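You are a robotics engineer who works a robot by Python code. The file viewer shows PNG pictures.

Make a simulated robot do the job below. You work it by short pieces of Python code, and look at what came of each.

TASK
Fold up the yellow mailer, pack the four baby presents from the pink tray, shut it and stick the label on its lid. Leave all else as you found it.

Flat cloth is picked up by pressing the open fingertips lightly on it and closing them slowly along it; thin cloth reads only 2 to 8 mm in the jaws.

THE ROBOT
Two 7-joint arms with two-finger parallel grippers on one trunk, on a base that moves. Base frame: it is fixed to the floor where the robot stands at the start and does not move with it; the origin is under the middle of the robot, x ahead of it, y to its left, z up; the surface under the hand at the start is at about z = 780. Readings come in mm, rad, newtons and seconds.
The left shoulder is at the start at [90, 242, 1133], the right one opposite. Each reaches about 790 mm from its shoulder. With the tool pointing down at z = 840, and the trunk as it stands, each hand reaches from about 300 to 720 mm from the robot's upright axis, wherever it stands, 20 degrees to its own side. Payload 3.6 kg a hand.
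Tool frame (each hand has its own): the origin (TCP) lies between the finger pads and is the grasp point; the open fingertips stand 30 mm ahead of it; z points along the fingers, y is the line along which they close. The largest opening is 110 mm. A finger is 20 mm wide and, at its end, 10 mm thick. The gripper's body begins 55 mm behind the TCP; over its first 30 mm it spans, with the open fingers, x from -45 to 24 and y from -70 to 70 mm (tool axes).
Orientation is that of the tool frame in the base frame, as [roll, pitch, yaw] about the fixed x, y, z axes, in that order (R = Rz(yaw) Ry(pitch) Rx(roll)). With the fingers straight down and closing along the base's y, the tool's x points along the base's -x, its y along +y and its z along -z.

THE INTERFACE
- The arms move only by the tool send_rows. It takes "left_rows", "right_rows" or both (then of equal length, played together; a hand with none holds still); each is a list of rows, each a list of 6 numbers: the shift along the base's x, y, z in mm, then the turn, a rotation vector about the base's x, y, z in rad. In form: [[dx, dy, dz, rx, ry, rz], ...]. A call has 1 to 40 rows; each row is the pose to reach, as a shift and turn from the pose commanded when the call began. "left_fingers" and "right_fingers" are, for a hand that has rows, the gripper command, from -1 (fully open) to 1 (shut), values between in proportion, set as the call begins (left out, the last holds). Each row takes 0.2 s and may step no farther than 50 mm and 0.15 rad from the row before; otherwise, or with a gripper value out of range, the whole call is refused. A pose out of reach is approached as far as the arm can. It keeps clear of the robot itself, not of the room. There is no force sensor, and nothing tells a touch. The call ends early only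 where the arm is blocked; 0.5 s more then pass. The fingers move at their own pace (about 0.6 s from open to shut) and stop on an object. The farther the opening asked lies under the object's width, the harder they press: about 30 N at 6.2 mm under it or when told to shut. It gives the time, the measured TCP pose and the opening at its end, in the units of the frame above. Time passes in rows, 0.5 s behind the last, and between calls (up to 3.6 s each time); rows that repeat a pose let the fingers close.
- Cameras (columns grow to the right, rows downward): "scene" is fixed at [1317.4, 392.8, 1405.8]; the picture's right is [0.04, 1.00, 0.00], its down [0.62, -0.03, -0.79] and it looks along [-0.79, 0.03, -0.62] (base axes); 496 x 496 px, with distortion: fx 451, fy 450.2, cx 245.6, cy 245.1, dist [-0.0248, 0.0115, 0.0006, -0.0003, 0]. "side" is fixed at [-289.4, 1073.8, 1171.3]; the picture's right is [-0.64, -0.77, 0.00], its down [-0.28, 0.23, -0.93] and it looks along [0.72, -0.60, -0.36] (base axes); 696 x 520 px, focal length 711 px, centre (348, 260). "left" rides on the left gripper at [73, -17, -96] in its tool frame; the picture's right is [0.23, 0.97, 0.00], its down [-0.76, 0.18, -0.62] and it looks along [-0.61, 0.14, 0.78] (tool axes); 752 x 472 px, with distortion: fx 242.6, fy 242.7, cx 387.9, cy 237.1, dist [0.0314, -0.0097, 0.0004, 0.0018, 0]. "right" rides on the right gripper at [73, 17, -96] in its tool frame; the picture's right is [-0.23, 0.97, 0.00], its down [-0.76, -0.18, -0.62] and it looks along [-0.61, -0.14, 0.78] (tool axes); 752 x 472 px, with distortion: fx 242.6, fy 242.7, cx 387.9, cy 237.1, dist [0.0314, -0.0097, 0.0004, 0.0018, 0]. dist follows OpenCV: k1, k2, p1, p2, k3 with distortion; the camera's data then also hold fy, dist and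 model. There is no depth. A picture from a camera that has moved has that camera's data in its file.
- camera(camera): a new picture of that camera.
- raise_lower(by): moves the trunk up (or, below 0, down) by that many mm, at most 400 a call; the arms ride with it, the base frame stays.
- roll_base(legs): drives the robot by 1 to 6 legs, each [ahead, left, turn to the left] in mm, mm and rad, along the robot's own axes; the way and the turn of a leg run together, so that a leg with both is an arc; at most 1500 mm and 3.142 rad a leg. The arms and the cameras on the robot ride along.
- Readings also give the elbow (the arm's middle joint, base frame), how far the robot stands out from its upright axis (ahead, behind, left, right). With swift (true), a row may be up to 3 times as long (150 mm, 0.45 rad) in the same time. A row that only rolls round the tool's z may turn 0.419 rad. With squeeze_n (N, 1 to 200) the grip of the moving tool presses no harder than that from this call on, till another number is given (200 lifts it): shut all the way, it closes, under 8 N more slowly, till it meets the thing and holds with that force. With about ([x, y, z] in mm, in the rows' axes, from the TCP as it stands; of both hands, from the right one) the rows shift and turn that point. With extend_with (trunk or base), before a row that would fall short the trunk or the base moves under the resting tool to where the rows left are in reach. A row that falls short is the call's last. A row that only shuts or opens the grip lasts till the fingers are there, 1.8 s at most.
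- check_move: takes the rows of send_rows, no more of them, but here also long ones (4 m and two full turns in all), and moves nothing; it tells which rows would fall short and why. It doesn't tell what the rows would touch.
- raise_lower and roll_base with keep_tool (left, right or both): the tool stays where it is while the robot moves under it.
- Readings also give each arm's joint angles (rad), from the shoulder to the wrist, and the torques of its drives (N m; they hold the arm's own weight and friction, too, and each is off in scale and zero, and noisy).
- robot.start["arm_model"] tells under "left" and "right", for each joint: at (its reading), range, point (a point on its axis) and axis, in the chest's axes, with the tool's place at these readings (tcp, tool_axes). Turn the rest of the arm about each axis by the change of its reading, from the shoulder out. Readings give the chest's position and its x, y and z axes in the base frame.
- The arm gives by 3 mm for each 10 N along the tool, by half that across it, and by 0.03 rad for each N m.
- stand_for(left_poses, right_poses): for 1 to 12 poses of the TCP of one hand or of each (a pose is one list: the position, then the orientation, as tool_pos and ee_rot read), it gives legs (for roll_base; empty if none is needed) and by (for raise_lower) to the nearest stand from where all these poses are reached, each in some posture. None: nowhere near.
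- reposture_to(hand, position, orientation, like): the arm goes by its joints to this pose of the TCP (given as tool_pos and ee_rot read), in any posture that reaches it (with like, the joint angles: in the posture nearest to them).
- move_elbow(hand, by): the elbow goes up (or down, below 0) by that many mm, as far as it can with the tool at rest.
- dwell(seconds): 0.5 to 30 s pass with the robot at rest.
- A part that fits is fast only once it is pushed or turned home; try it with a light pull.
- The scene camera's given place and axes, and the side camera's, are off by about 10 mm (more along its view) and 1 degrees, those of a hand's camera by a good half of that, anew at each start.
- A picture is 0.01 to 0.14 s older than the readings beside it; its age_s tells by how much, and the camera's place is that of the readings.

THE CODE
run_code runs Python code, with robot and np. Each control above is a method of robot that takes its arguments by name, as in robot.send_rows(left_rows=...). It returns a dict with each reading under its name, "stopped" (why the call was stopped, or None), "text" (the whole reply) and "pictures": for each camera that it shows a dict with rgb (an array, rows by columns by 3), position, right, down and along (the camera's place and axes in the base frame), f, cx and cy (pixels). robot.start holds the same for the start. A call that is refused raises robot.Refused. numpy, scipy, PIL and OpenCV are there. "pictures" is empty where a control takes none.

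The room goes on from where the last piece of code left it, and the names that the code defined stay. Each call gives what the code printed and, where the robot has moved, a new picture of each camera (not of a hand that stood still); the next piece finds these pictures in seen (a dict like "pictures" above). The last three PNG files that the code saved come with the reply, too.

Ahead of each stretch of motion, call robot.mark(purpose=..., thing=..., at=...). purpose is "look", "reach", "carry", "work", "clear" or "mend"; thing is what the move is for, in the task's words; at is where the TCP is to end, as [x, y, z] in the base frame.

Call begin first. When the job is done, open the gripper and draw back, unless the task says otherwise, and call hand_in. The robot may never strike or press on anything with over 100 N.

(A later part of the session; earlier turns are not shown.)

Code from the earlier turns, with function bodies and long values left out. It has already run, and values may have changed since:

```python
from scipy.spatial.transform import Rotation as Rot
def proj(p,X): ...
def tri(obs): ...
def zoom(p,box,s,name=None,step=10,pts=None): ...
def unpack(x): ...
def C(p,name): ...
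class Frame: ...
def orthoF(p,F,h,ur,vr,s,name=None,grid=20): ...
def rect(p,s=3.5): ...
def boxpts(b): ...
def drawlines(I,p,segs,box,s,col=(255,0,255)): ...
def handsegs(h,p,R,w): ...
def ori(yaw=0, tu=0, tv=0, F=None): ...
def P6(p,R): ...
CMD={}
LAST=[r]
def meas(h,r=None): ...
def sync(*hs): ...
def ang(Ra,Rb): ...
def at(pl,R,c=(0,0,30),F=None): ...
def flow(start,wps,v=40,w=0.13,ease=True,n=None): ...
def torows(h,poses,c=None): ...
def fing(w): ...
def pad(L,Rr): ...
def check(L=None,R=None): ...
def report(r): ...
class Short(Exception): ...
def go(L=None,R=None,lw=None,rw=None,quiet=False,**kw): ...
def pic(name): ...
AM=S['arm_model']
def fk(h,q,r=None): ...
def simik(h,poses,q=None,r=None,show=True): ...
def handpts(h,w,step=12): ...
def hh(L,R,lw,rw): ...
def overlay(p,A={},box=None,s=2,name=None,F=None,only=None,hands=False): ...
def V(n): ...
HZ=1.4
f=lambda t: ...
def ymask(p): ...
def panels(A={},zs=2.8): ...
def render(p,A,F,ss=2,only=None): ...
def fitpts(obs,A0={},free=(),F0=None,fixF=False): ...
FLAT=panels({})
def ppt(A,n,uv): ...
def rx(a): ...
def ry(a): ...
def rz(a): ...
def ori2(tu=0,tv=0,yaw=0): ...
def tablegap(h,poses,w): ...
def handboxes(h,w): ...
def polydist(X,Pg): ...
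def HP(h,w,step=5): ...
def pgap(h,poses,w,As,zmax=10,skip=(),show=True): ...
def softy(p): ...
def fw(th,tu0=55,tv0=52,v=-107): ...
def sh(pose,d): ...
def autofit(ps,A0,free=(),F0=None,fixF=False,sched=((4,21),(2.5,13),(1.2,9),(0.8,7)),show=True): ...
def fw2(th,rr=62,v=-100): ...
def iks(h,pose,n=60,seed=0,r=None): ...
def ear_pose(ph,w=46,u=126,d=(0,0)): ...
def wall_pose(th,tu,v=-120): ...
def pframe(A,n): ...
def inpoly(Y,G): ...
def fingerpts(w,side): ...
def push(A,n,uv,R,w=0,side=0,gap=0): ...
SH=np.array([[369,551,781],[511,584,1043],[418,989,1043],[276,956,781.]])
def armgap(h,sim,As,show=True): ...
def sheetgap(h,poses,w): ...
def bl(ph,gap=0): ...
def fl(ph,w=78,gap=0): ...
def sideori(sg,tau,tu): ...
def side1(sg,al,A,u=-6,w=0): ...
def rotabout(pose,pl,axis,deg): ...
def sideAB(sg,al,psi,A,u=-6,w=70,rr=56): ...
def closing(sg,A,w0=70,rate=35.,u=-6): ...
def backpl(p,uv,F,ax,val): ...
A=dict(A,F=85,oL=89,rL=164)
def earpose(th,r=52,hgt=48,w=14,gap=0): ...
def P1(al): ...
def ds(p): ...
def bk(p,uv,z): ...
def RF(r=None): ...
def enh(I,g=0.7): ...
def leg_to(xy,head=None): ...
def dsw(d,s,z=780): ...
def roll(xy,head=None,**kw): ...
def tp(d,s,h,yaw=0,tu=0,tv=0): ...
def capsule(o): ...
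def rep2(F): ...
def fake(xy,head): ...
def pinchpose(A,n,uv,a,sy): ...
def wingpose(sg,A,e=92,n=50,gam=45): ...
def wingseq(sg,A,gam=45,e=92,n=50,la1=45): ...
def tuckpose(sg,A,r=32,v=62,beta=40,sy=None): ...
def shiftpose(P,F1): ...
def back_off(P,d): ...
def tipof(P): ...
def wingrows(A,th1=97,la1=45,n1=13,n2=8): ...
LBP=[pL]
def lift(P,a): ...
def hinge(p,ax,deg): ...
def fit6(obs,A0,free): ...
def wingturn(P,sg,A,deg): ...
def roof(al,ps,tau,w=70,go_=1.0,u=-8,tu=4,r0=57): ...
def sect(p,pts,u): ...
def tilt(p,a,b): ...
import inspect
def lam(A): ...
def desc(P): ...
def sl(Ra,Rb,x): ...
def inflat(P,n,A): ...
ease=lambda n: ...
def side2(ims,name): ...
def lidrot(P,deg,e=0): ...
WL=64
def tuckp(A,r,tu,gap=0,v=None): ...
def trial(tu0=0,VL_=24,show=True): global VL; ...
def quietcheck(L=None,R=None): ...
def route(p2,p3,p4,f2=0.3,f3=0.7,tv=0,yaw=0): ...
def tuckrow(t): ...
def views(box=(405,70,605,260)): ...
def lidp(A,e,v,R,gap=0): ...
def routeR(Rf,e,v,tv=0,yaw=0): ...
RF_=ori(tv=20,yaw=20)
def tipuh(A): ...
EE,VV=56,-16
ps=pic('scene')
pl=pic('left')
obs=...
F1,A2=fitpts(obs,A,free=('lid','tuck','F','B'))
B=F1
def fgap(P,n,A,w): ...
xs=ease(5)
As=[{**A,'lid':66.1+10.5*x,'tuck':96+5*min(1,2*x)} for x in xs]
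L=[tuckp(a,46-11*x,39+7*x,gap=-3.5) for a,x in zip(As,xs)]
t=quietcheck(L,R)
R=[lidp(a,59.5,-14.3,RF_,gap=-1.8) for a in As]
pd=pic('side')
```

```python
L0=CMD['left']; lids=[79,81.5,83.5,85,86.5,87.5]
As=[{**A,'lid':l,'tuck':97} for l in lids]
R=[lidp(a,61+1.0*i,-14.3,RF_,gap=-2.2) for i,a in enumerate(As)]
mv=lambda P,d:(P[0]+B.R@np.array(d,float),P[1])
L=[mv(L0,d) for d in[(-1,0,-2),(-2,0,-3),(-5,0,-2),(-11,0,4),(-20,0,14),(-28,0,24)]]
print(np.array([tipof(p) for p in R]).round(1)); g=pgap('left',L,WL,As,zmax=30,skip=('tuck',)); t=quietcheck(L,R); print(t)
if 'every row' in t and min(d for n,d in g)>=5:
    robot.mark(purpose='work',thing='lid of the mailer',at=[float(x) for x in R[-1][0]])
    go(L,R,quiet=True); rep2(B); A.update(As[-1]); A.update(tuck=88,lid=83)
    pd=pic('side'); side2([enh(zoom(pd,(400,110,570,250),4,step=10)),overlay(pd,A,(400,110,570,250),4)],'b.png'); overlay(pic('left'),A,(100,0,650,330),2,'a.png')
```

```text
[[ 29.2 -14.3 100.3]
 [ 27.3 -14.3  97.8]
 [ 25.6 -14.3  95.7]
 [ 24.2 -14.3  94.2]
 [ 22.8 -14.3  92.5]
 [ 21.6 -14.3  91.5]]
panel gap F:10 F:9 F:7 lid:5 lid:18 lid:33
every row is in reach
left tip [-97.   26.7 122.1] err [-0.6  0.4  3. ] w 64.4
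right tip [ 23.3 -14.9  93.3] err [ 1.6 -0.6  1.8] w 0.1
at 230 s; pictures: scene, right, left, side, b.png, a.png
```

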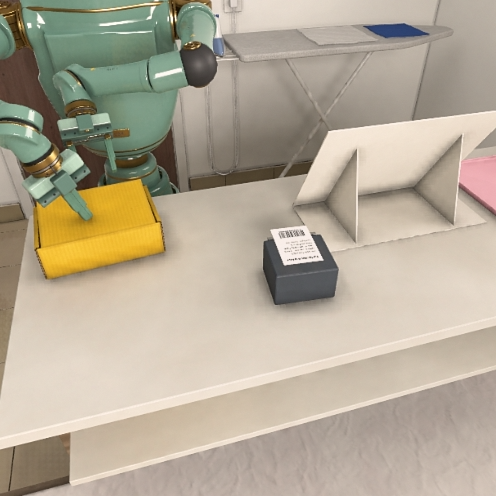

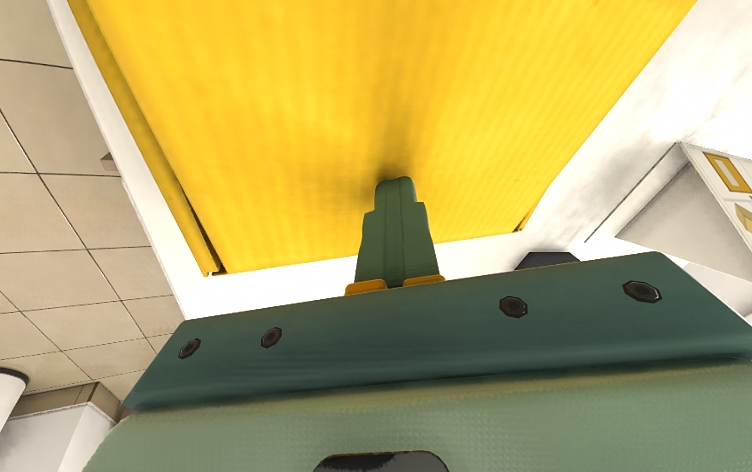

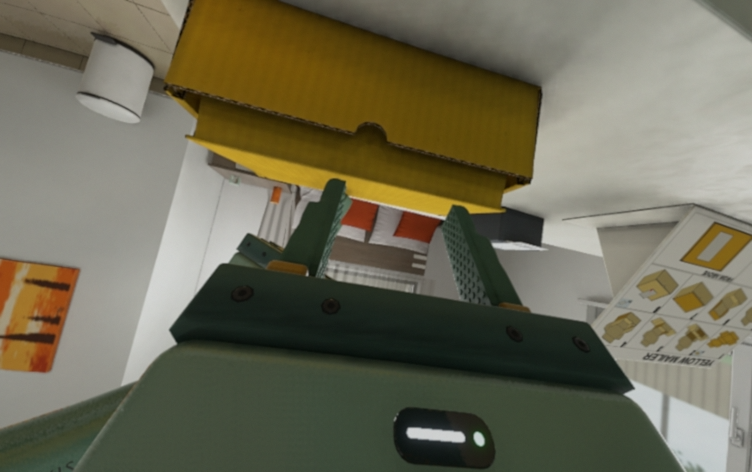

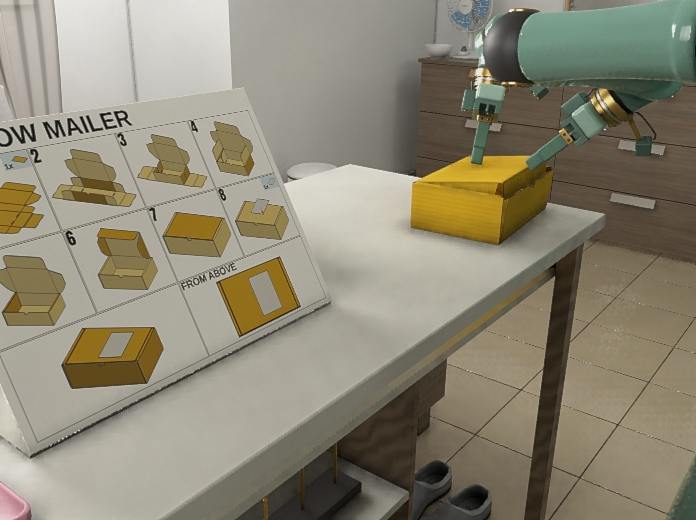

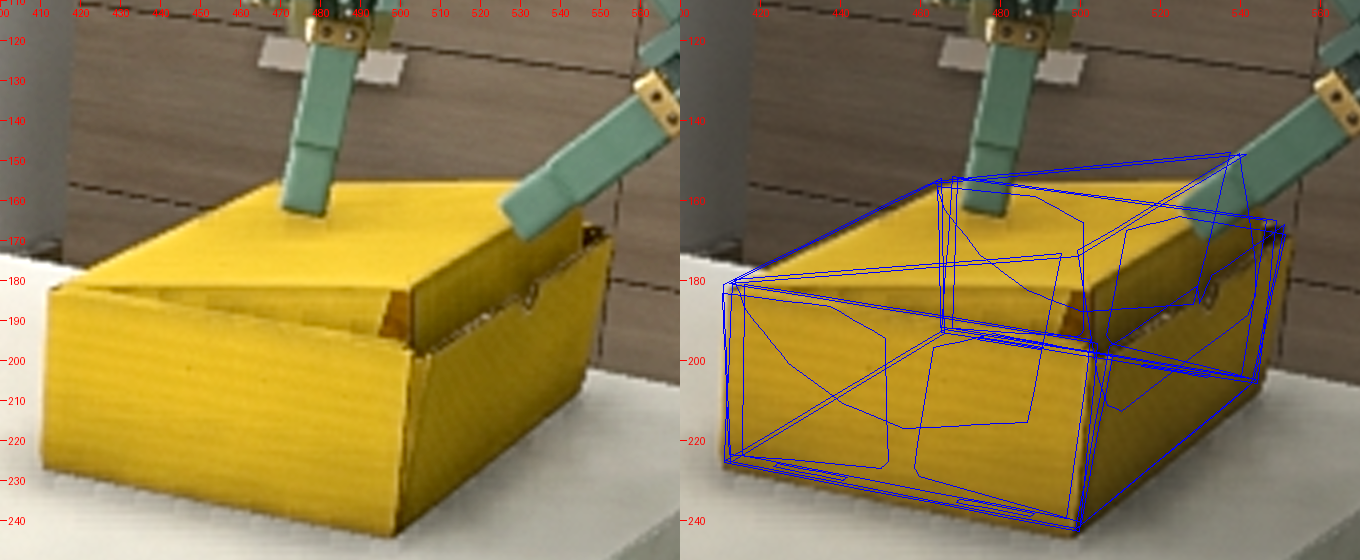

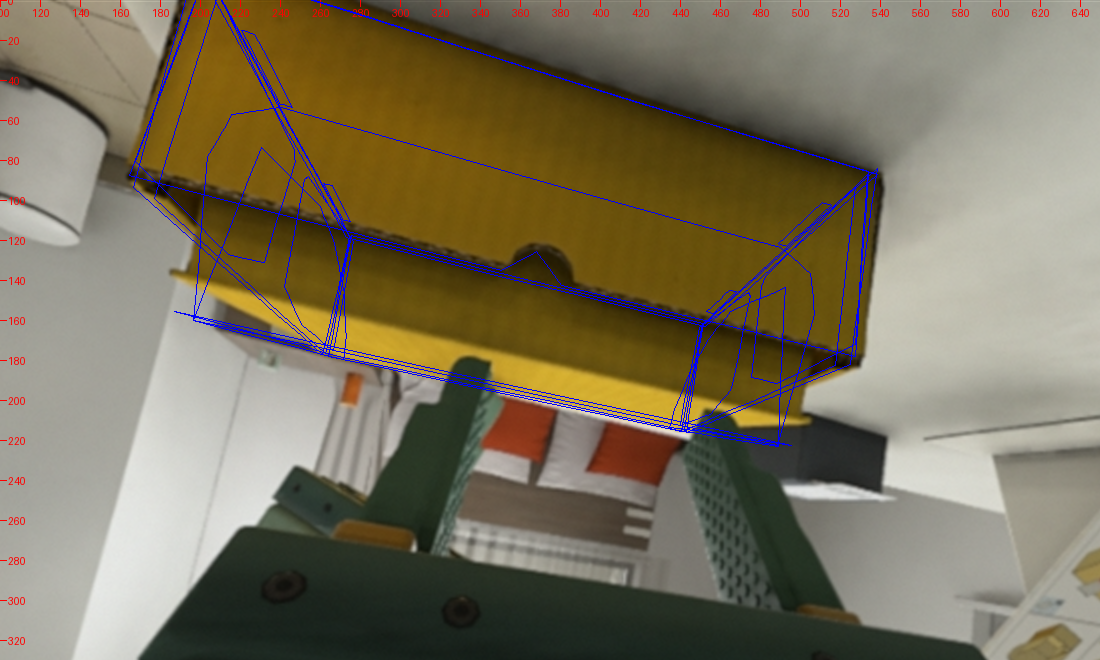

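```python
R0_=CMD['right']; R=[mv(R0_,d) for d in[(-0.8,0,-2.5),(-1.8,0,-6),(-2.6,0,-9),(-3,0,-11),(-3,0,-11.5)]]
robot.mark(purpose='work',thing='lid of the mailer',at=[float(x) for x in R[-1][0]])
go(R=R,quiet=True); rep2(B); A.update(lid=95.5,tuck=84)
pd=pic('side'); side2([enh(zoom(pd,(400,130,570,250),4,step=10)),overlay(pd,A,(400,130,570,250),4)],'b.png'); pl=pic('left'); enh(zoom(pl,(130,0,580,260),2.6)).save('a.png')
```

```text
left tip [-98.7  26.1 121.6] err [-2.3 -0.1  2.5] w 64.4
right tip [ 19.1 -15.   81.3] err [ 0.5 -0.7  1.3] w 0.1
at 232 s; pictures: scene, right, side, b.png, a.png
```

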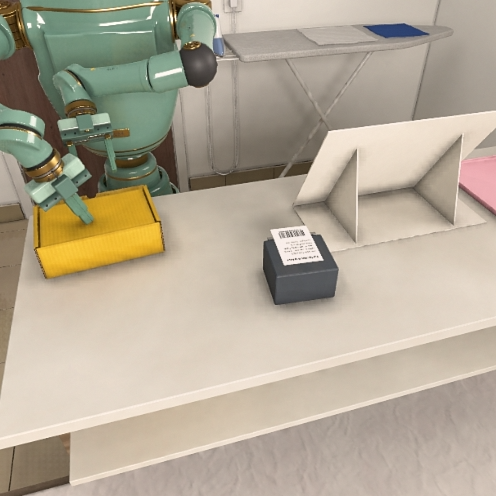

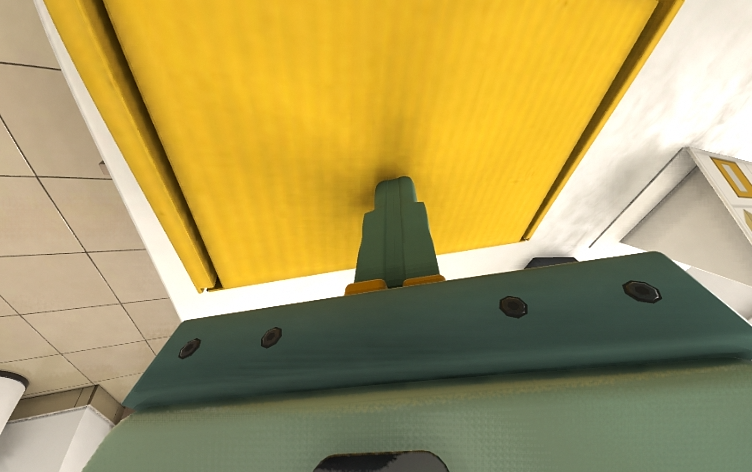

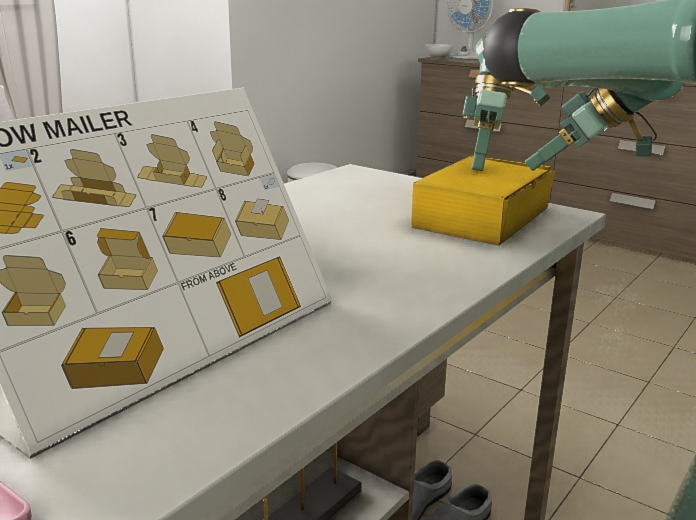

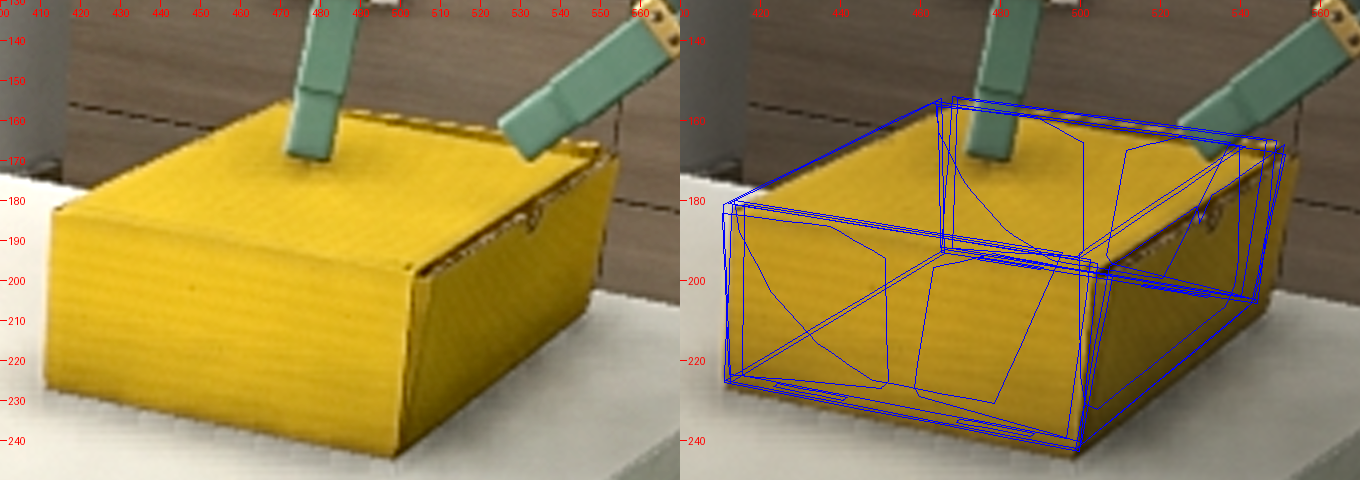

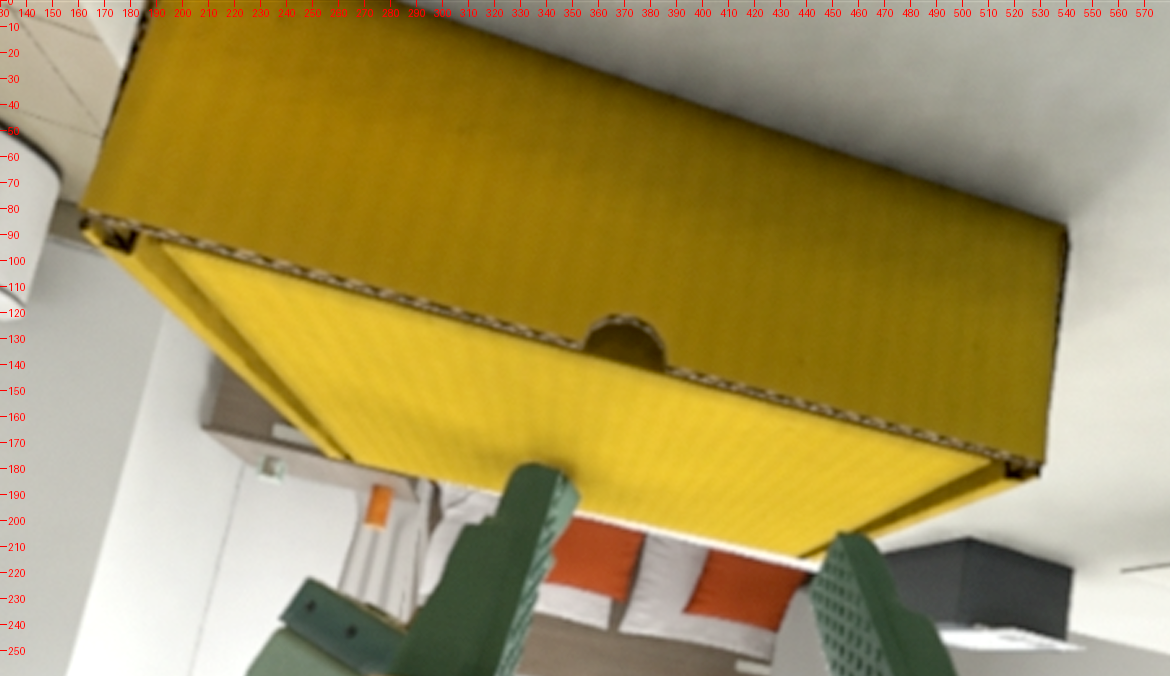

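```python
R=flow(CMD['right'],[mv(CMD['right'],(0,-1,8)),mv(CMD['right'],(6,-22,48))],n=5)
robot.mark(purpose='clear',thing='lid of the mailer',at=[float(x) for x in R[-1][0]])
go(R=R,quiet=True); rep2(B)
pd=pic('side'); side2([enh(zoom(pd,(400,130,570,250),4,step=10)),enh(zoom(pic('scene'),(20,170,180,290),4,step=10))],'b.png'); pl=pic('left'); enh(zoom(pl,(130,0,580,260),2.6)).save('a.png')
print(type(LBP),len(LBP))
```

```text
left tip [-98.4  26.2 121.5] err [-2.  -0.1  2.4] w 64.4
right tip [ 25.1 -37.5 127.6] err [ 0.4 -1.3 -0.4] w 0.1
<class 'list'> 3
at 233 s; pictures: scene, right, side, b.png, a.png
```

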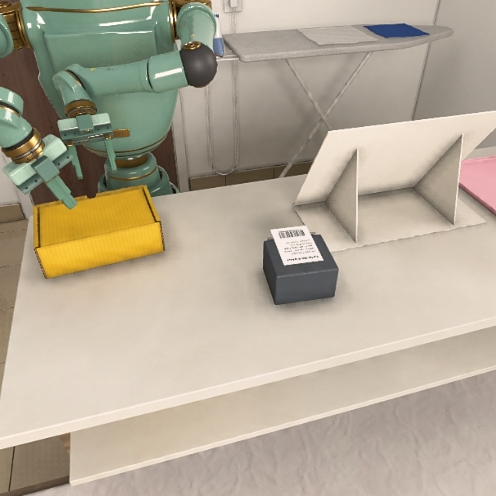

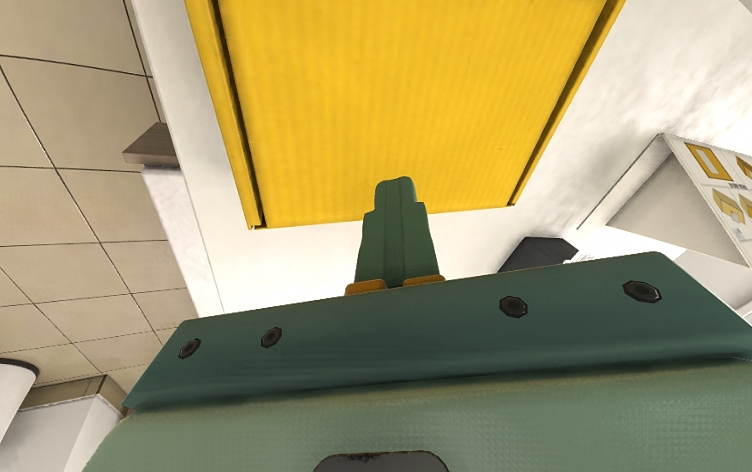

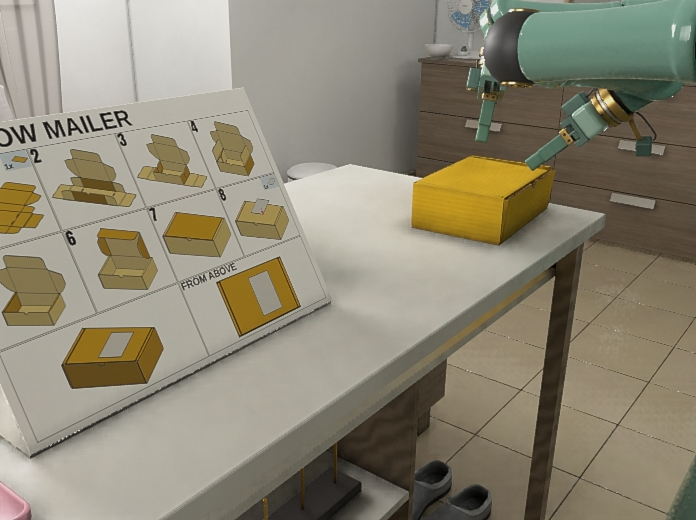

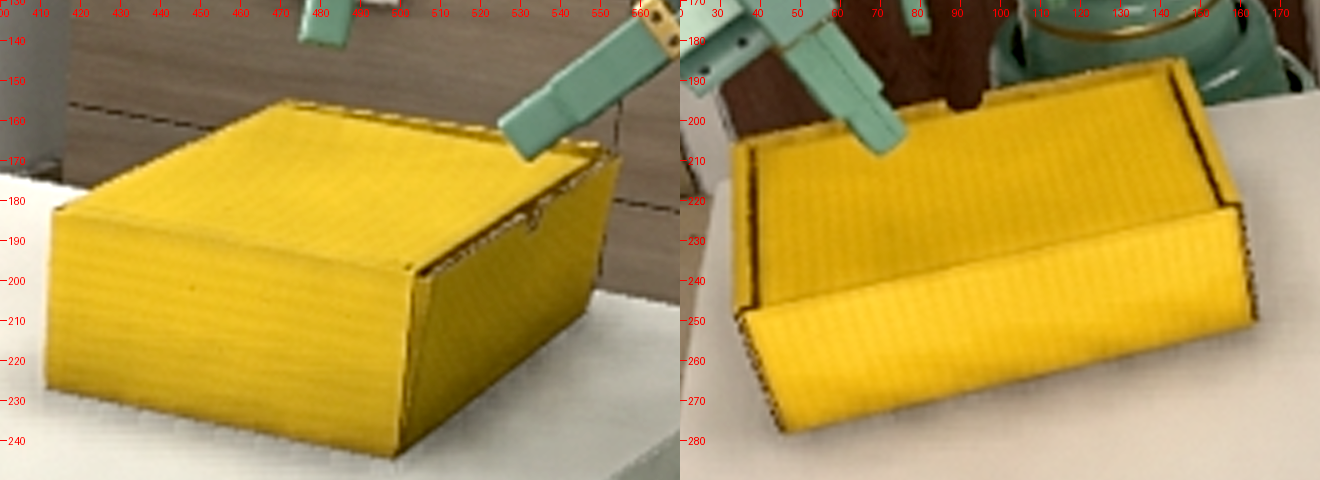

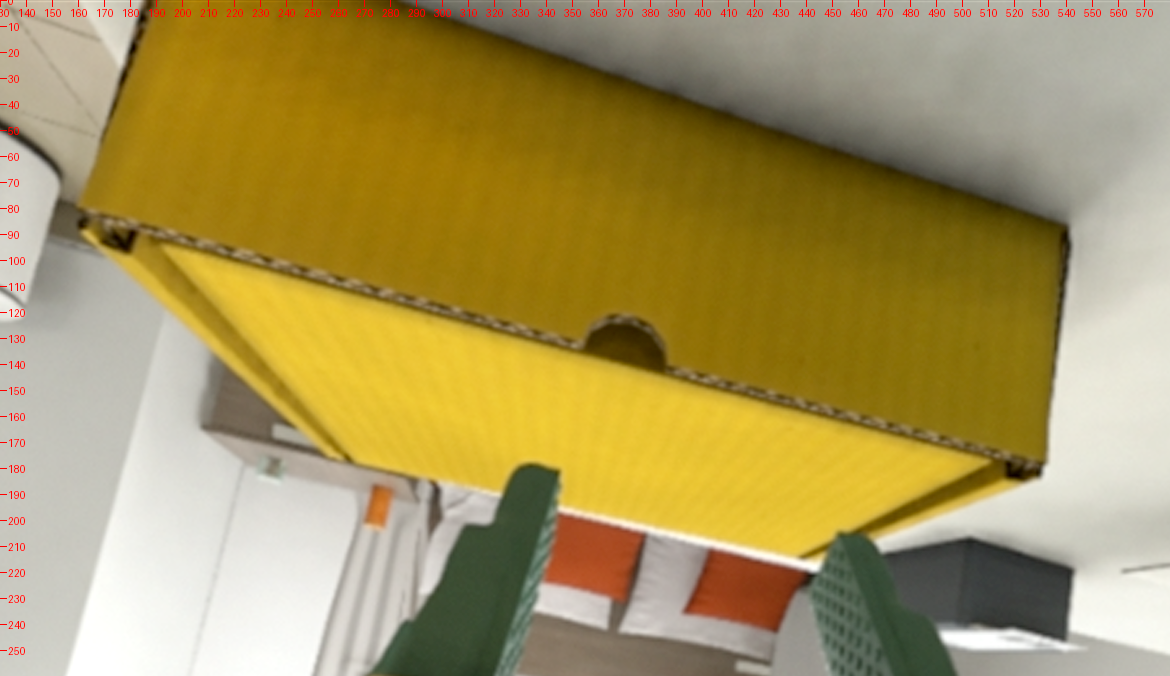

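```python
ps=pic('scene'); pd=pic('side'); pl=pic('left'); pr=pic('right')
obs=[(ps,'base',(79,-123),(46.2,277.5)),(ps,'base',(79,123),(164,249.5)),(pd,'base',(79,123),(412,226.5)),(pd,'base',(-79,123),(499,243.3)),(pd,'base',(-79,-123),(546.5,207)),
(pl,'F',(-157,120),(531,179)),(pl,'F',(-157,-120),(161,80)),(pl,'F',(-79,120),(540,87)),(pl,'lid',(312,-112),(191,93)),(pl,'lid',(312,112),(509,177)),(pl,'lid',(157,-112),(263,176)),(pl,'lid',(157,112),(437,213)),
(pr,'lid',(157,-112),(268,227)),(pr,'lid',(157,112),(505,206)),(ps,'lid',(312,112),(141.5,188.5)),(ps,'lid',(312,-112),(39.5,208.5)),(pd,'lid',(312,-112),(546,168.5))]
F1,A2=fitpts(obs,{**A,'lid':94},free=('lid','F','B')); print(ppt(A2,'lid',(312,0)),ppt(A2,'lid',(157,0)))
side2([overlay(pd,A2,(400,130,570,250),4,F=F1,only=('lid','F','B','oL','oR')),overlay(ps,A2,(20,170,180,290),4,F=F1,only=('lid','F','B','oL','oR'))],'b.png')
LB=np.array([(559,473,852),(549,548,852),(663,565,852),(675,488,852)],float)
ims=[]
for p in [ps]+list(LBP):
    uv=proj(p,LB); c=uv.mean(0); r=max(np.ptp(uv,axis=0))*0.9; box=tuple(int(x) for x in(c[0]-r,c[1]-r,c[0]+r,c[1]+r)); s=450/(box[2]-box[0])
    ims.append(drawlines(zoom(p,box,s,step=20),p,list(zip(LB,np.roll(LB,1,0))),box,s)); print(np.round(p['position']))
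side2(ims[:2],'a.png'); side2(ims[2:],'c.png')
```

```text
frame [491.7 104.6 780. ] 18.0 {'lid': np.float64(92.6), 'F': np.float64(85.0), 'B': np.float64(88.3)} res [-1.4 -0.2 -0.4  0.3  0.1 -1.5  0.1 -0.6  0.9 -1.1  2.2  1.  -0.4  1.7 -0.8 -0.3 -1.  -0.5  4.6  0.4  4.4  0.3 -0.7  0.6 -2.7  3.4 -2.3  1.6 -0.9
 -0.4 -0.7 -0.9  1.2  0.4]
[-73.661  -0.     75.609] [81.321  0.    77.966]
[1301.  387. 1400.]
[ 394.  172. 1065.]
[ 363.  169. 1034.]
[ 361.  301. 1028.]
at 233 s; pictures: b.png, a.png, c.png
```

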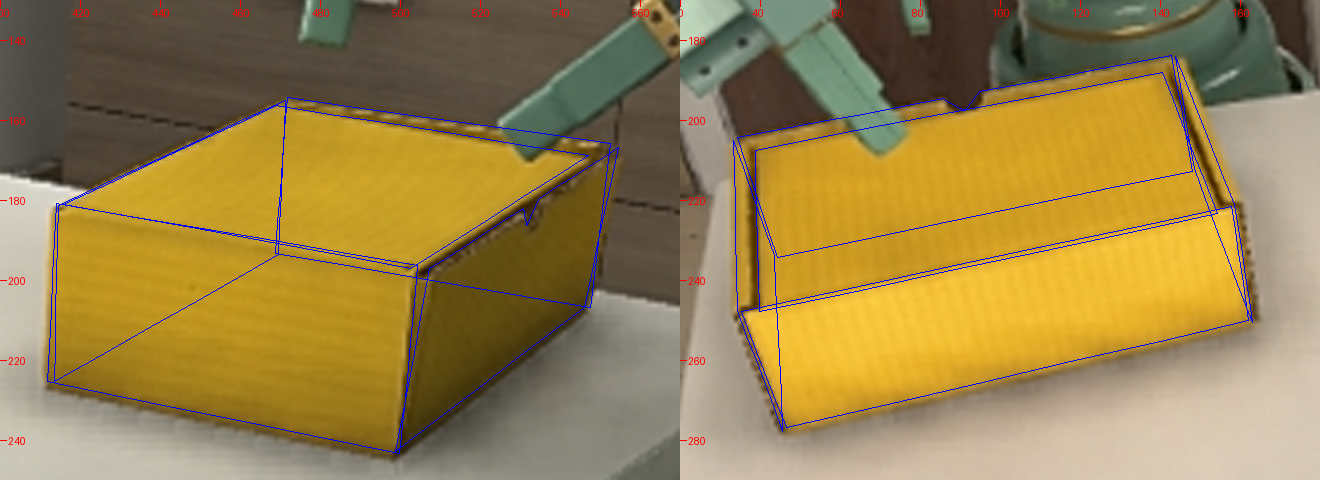

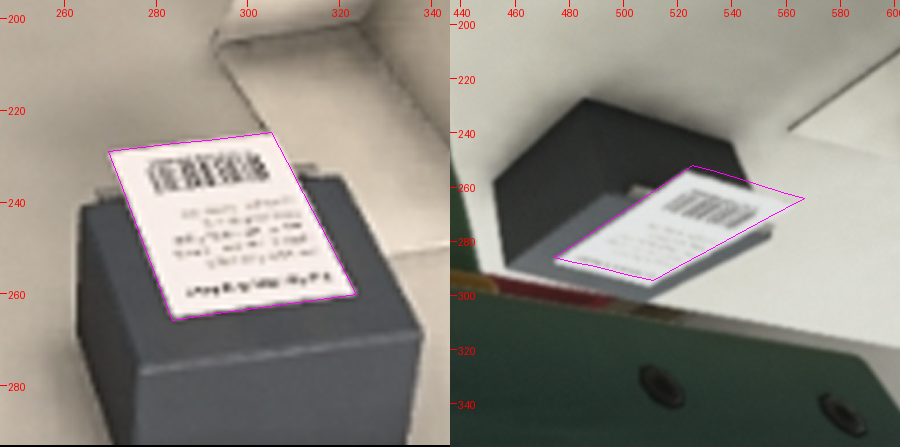

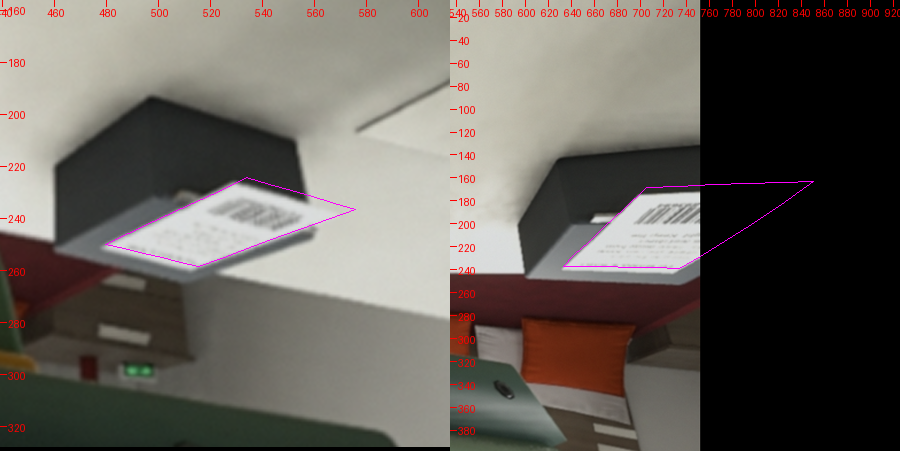

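```python
B=F1; A.update(A2)
LF=Frame(557,511,np.radians(7.9),780)
def hor(F,pitch,yaw=0,cam=-1):
    "fingers horizontal, closing vertically; yaw = turn in the label's plane"
    x=np.array([0,cam,0.]); z=np.array([1.,0,0]); M=np.c_[x,np.cross(z,x),z]
    return F.R@Rot.from_euler('y',pitch,degrees=True).as_matrix()@Rot.from_euler('z',yaw,degrees=True).as_matrix()@M
print(LAST[0]['left_joint angles'],LAST[0]['left_elbow'])
rng=np.random.default_rng(0); rg=np.array(AM['left']['range'])
def sols(h,P,n=40):
    out=[]
    for i in range(n):
        o=simik(h,[P]*3,q=rg[:,0]+(rg[:,1]-rg[:,0])*rng.uniform(.15,.85,7),show=False)[-1]
        if o[1]<1 and o[2]<0.01: out.append(o)
    return out
for yaw in(0,15):
  for cam in(-1,1):
    Gp=at((18,0,82),hor(LF,7,yaw,cam),F=LF); Pp=at((-37,-19.5,93),hor(B,7,yaw,cam))
    print('yaw',yaw,'cam',cam); sheetgap('left',[Gp],24); tablegap('left',[Gp,Pp],24)
    for nm,P in(('pick',Gp),('place',Pp)):
        S=sols('left',P,30); S.sort(key=lambda o:-np.minimum(o[0]-rg[:,0],rg[:,1]-o[0]).min())
        for o in S[:3]: print('  ',nm,o[0].round(2),'elbow',o[3][3].round(),'sheet',int(polydist(np.linspace(o[3][3],o[3][5],12),SH).min()-50))
```

```text
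[1.67, 0.031, -1.754, 1.897, 1.58, -2.327, 2.92] [271.2, 329.3, 1098.1]
yaw 0 cam -1
sheet gap [30]
table gap [36 47]
   pick [ 0.56  0.49 -0.23  1.39  0.08 -0.29  2.17] elbow [ 69. 466. 885.] sheet 48
   pick [ 0.55  0.38 -0.08  1.39  0.38 -0.32  1.74] elbow [ 73. 440. 873.] sheet 48
   pick [ 0.55  0.37 -0.07  1.39  0.39 -0.32  1.72] elbow [ 73. 438. 872.] sheet 48
   place [ 0.94 -0.07 -1.48  1.47 -0.01 -2.07 -2.46] elbow [177. 286. 910.] sheet 302
   place [ 0.75 -0.11 -1.27  1.47  1.62  1.86 -0.75] elbow [137. 271. 880.] sheet 327
   place [ 0.72 -0.12 -1.23  1.47  1.6   1.81 -0.76] elbow [128. 266. 875.] sheet 334
yaw 0 cam 1
sheet gap [0]
table gap [36 47]
   pick [ 1.08  0.9  -1.33  1.39 -0.58 -0.65  0.69] elbow [ 103.  557. 1004.] sheet 48
   pick [ 1.01  0.89 -1.23  1.39 -0.59 -0.62  0.61] elbow [ 98. 555. 994.] sheet 48
   pick [ 0.75  0.77 -0.76  1.39 -0.54 -0.44  0.17] elbow [ 78. 530. 945.] sheet 48
   place [ 0.93 -0.07 -1.46  1.47 -0.04 -2.06  0.66] elbow [174. 285. 908.] sheet 303
   place [ 0.78 -0.1  -1.3   1.47 -0.3  -1.89  0.45] elbow [142. 273. 883.] sheet 323
   place [ 0.72 -0.12 -1.23  1.47 -0.41 -1.81  0.38] elbow [128. 266. 875.] sheet 334
yaw 15 cam -1
sheet gap [59]
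table gap [35 46]
   pick [ 0.85  0.71 -0.92  1.41  2.29  0.92 -0.19] elbow [104. 516. 946.] sheet 90
   pick [ 1.11  0.8  -1.37  1.4   2.33  1.07  0.02] elbow [127. 536. 995.] sheet 90
   pick [ 1.11  0.8  -1.37  1.41  2.33  1.07  0.02] elbow [127. 536. 995.] sheet 90
   place [ 1.03 -0.27 -1.54  1.16  0.33 -2.42 -2.13] elbow [189. 227. 939.] sheet 352
   place [ 1.34 -0.32 -1.95  1.16  1.1  -2.63 -1.63] elbow [ 231.  219. 1008.] sheet 363
   place [ 1.36 -0.33 -1.96  1.16  1.13 -2.63 -1.61] elbow [ 232.  218. 1011.] sheet 365
yaw 15 cam 1
sheet gap [17]
table gap [35 46]
   pick [ 0.81  0.68 -0.84  1.41 -0.39 -0.89  0.24] elbow [100. 510. 937.] sheet 90
   pick [ 1.2   0.8  -1.51  1.4  -0.2  -1.11  0.68] elbow [ 135.  539. 1009.] sheet 90
   pick [ 0.72  0.61 -0.67  1.4  -0.43 -0.82  0.09] elbow [ 93. 493. 917.] sheet 90
   place [ 1.1  -0.27 -1.63  1.16  0.53 -2.5   1.14] elbow [201. 229. 954.] sheet 350
   place [ 1.34 -0.32 -1.94  1.16  1.1  -2.63  1.51] elbow [ 231.  219. 1007.] sheet 363
   place [ 0.64 -0.38 -1.03  1.16 -0.64 -1.9   0.44] elbow [111. 190. 889.] sheet 406
at 233 s; pictures: none, as the robot has not moved
```

```python
def labelpose(F,u0,v0,h0,pitch,yaw,gv,dep=16,Lg=115):
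    "grip for a label whose FAR edge centre is at F(u0,v0,h0), tilted near-end-up by pitch"
    p=np.radians(pitch); d=Lg-dep
    return at((u0-d*np.cos(p),v0+gv,h0+d*np.sin(p)),hor(F,pitch,yaw,1),F=F)
for gv,yaw in((-22,5),(-22,10),(-15,15),(0,20)):
    Gp=labelpose(LF,115,0,72,6,yaw,gv); Pp=labelpose(B,61.3,-19.5,81,7,yaw,gv)
    pre=back_off(Gp,45); print('gv',gv,'yaw',yaw,desc(Pp))
    La=flow(CMD['left'],[at((-95,120,150),sl(CMD['left'][1],Gp[1],0.35)),(pre[0]+LF.R@np.array([-5,-75,25]),sl(CMD['left'][1],Gp[1],0.92)),pre,Gp],v=46)
    up=(Gp[0]+LF.R@np.array([-10,-40,45]),Gp[1]); Lb=flow(Gp,[up,(Pp[0]+B.R@np.array([0,60,50]),Pp[1]),(Pp[0]+[0,0,22],Pp[1]),Pp],v=46)
    sheetgap('left',La[-8:]+Lb[:4],26); print(len(La),len(Lb),quietcheck(La+Lb)[:260])
```

```text
gv -22 yaw 5 (array([-37. , -41.5,  93.1]), array([ 0.99,  0.09, -0.12]), array([-0.09,  1.  ,  0.01]))
sheet gap [207, 166, 129, 93, 53, 23, 12, 16, 31, 47, 70, 99]
19 15 every row is in reach
gv -22 yaw 10 (array([-37. , -41.5,  93.1]), array([ 0.98,  0.17, -0.12]), array([-0.17,  0.98,  0.02]))
sheet gap [218, 178, 142, 107, 68, 39, 25, 28, 41, 58, 81, 111]
19 15 every row is in reach
gv -15 yaw 15 (array([-37. , -34.5,  93.1]), array([ 0.96,  0.26, -0.12]), array([-0.26,  0.97,  0.03]))
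sheet gap [232, 197, 159, 123, 83, 51, 33, 31, 45, 63, 87, 116]
18 15 every row is in reach
gv 0 yaw 20 (array([-37. , -19.5,  93.1]), array([ 0.93,  0.34, -0.11]), array([-0.34,  0.94,  0.04]))
sheet gap [224, 198, 159, 122, 84, 53, 34, 28, 42, 61, 85, 115]
18 15 every row is in reach
at 233 s; pictures: scene, side
```

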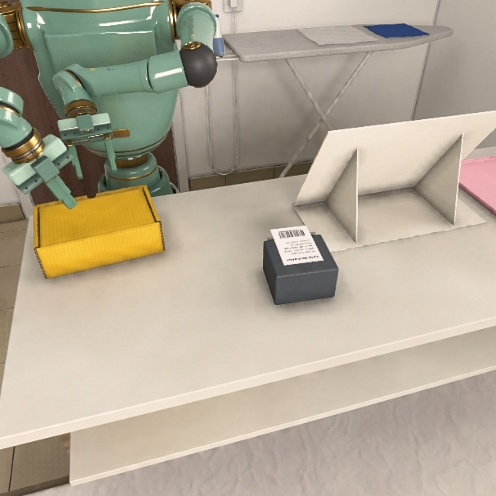

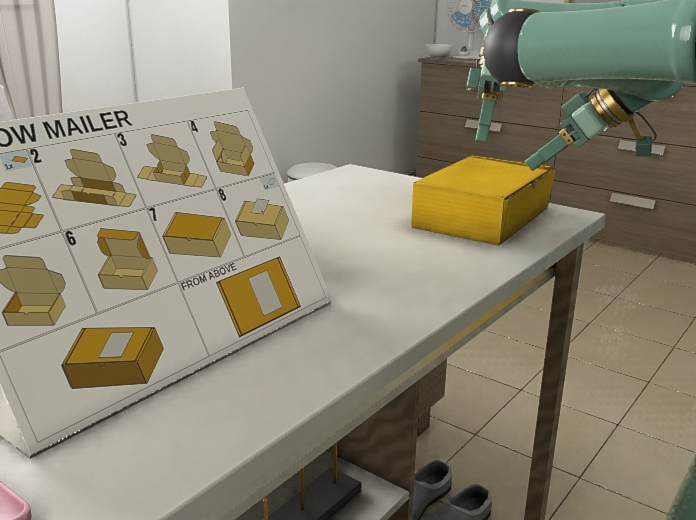

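```python
GV,GY=-15,15
Gp=labelpose(LF,115,0,72,6,GY,GV); pre=back_off(Gp,48); pre=(pre[0]-[0,0,8],pre[1])
La=flow(CMD['left'],[at((-88,130,135),sl(CMD['left'][1],Gp[1],0.4)),(pre[0]+LF.R@np.array([-8,-70,14]),sl(CMD['left'][1],Gp[1],0.95)),pre],v=46)
g=pgap('left',La,64,A,zmax=30); h=hh(La,None,64,0); tablegap('left',La,30); sheetgap('left',La,30); s=simik('left',La); armgap('left',s,A); t=quietcheck(La); print(t,len(La))
if 'every row' in t and h>30 and min(d for n,d in g)>12:
    robot.mark(purpose='reach',thing='label',at=[float(x) for x in Gp[0]])
    go(L=La,lw=30,quiet=True); rep2(LF); print(LAST[0]['left_joint angles'],LAST[0]['left_elbow'])
    pl=pic('left'); LB=LF.w(np.array([(0,-38,72),(0,38,72),(115,38,72),(115,-38,72)],float))
    box=(250,30,520,260); side2([enh(zoom(pl,box,4,step=20))],'a.png'); drawlines(zoom(pl,box,4,step=20),pl,list(zip(LB,np.roll(LB,1,0))),box,4).save('b.png')
```

```text
panel gap F:38 F:40 F:41 F:40 F:37 F:32 F:26 oL:19 oL:26 oL:27 oL:28 oL:43 oL:64 oL:82 oL:106 oL:133 oL:162
hand gap [107 117 126 133 141 151 164 168 166 171 178 190 210 234 259 286 314]
table gap [114 115 115 116 115 115 114 111 105  93  79  67  57  49  43  37  30]
sheet gap [431, 422, 411, 397, 381, 362, 341, 316, 287, 259, 234, 203, 167, 134, 103, 73, 44]
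left maxerr 0.1 0.0 margin [1.11 0.43 0.06 0.35 1.03 0.15 0.06] qend [ 1.77  0.63 -2.5   1.62  0.25 -1.59  1.38]
arm gap F:155 F:159 F:161 F:161 F:158 F:154 F:146 F:128 F:99 F:69 oL:49 oL:49 oL:61 oL:78 oL:101 oL:126 sheet:98
every row is in reach 17
left tip [-30.3 -26.3  79.7] err [-0.7  1.2  0.4] w 30.4
right tip [ -85.1 -424.6  127.4] err [ 0.3 -1.  -0.6] w 0.1
[1.576, 0.777, -2.166, 1.628, 0.079, -1.51, 1.126] [167.9, 538.8, 1074.1]
at 237 s; pictures: scene, left, side, a.png, b.png
```

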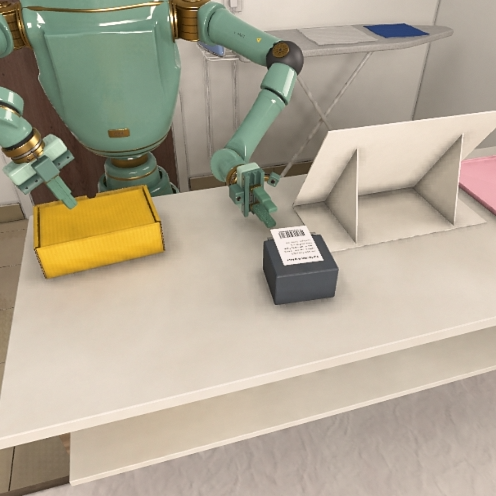

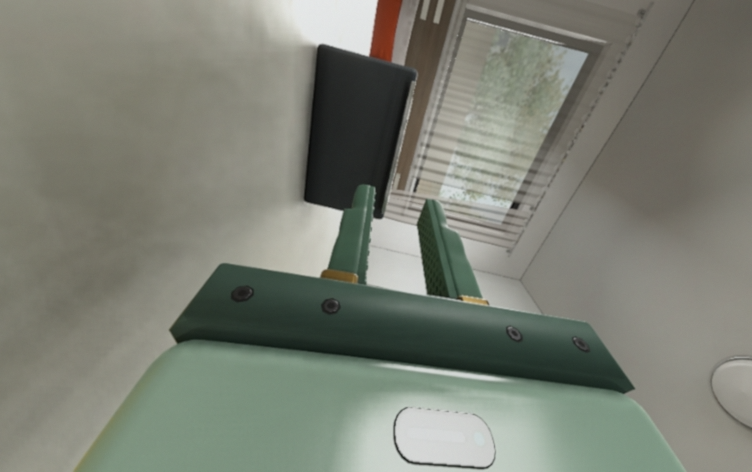

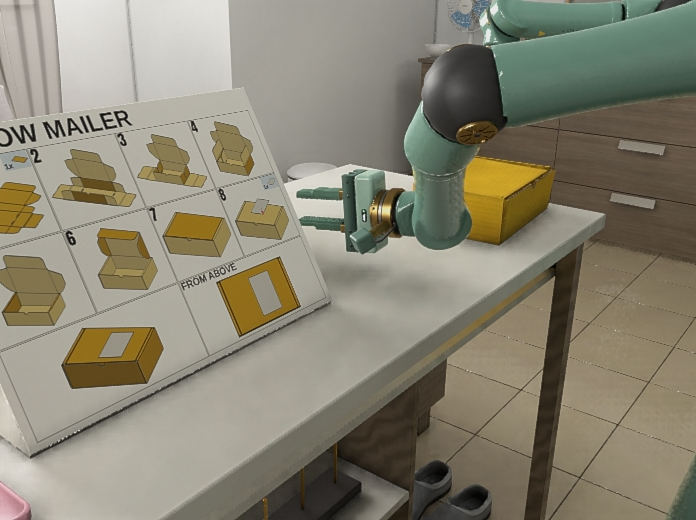

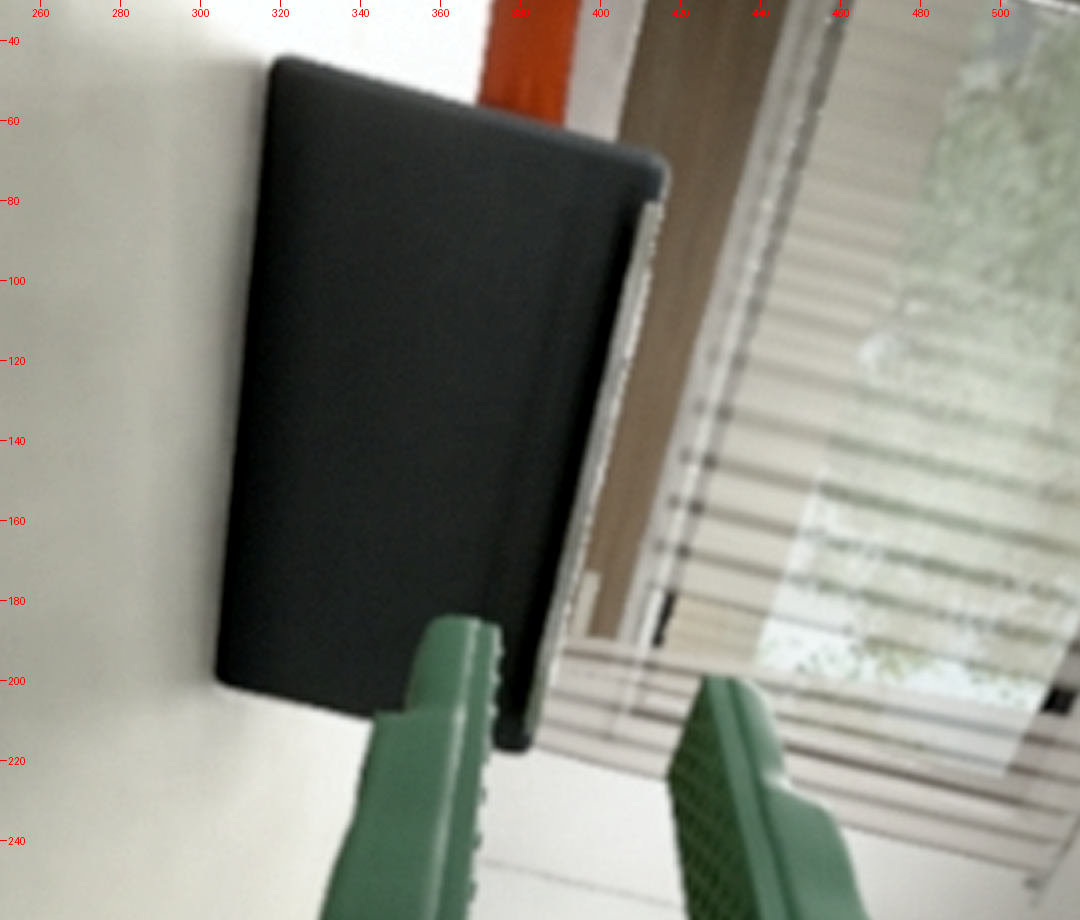

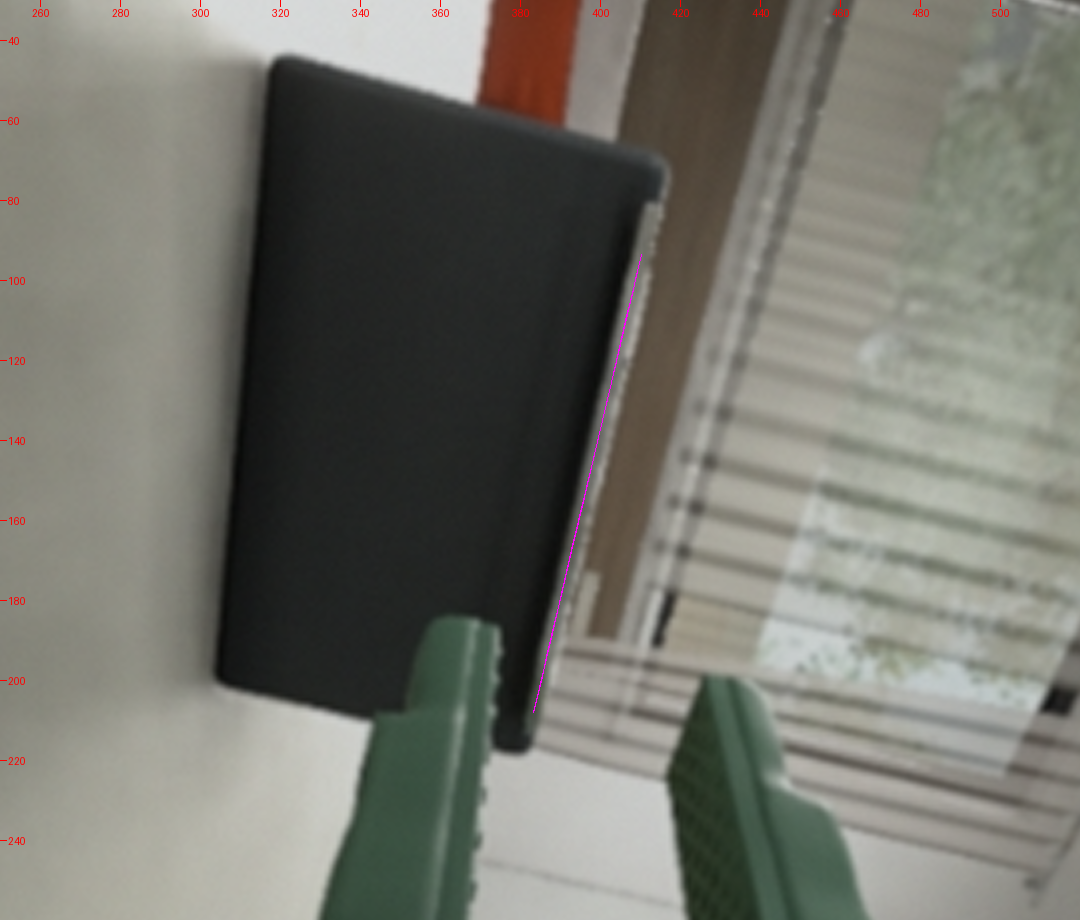

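```python
ps=pic('scene')
print('cam',LF.l(np.array(pl['position'])).round(1))
for uv in[(317,43),(303.5,201)]: print('block foot',LF.l(bk(pl,uv,780)).round(1))
for uv,u in[((412.5,97),0),((401,150),0),((390,194),0),((416.5,72),38),((411,81),30),((381,214),30)]: print('edge',uv,backpl(pl,uv,LF,0,u))
sc=[(269.5,228.7),(305.3,224.6),(323.7,259.8),(283.5,265.6)]
for z in(852,853.7): print(z,[LF.l(bk(ps,uv,z)).round(1) for uv in sc])
p1,p2,p3=LBP
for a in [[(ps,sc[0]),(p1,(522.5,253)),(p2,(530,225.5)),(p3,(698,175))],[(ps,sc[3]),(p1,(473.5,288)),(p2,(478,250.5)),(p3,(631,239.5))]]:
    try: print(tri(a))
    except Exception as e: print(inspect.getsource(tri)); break
enh(zoom(ps,(250,205,350,305),9,step=10)).save('a.png')
```

```text
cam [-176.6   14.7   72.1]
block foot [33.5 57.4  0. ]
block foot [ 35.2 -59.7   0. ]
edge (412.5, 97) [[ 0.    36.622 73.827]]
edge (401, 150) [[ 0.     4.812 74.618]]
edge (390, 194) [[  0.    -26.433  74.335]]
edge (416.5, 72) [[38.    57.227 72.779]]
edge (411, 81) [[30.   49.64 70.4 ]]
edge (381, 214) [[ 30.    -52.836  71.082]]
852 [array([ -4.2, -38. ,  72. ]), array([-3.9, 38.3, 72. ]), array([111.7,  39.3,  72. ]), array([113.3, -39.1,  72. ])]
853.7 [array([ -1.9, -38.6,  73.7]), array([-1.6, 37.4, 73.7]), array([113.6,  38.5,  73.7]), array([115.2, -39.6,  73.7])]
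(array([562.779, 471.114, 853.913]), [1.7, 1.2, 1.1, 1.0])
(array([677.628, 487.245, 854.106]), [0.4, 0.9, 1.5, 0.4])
at 237 s; pictures: a.png
```

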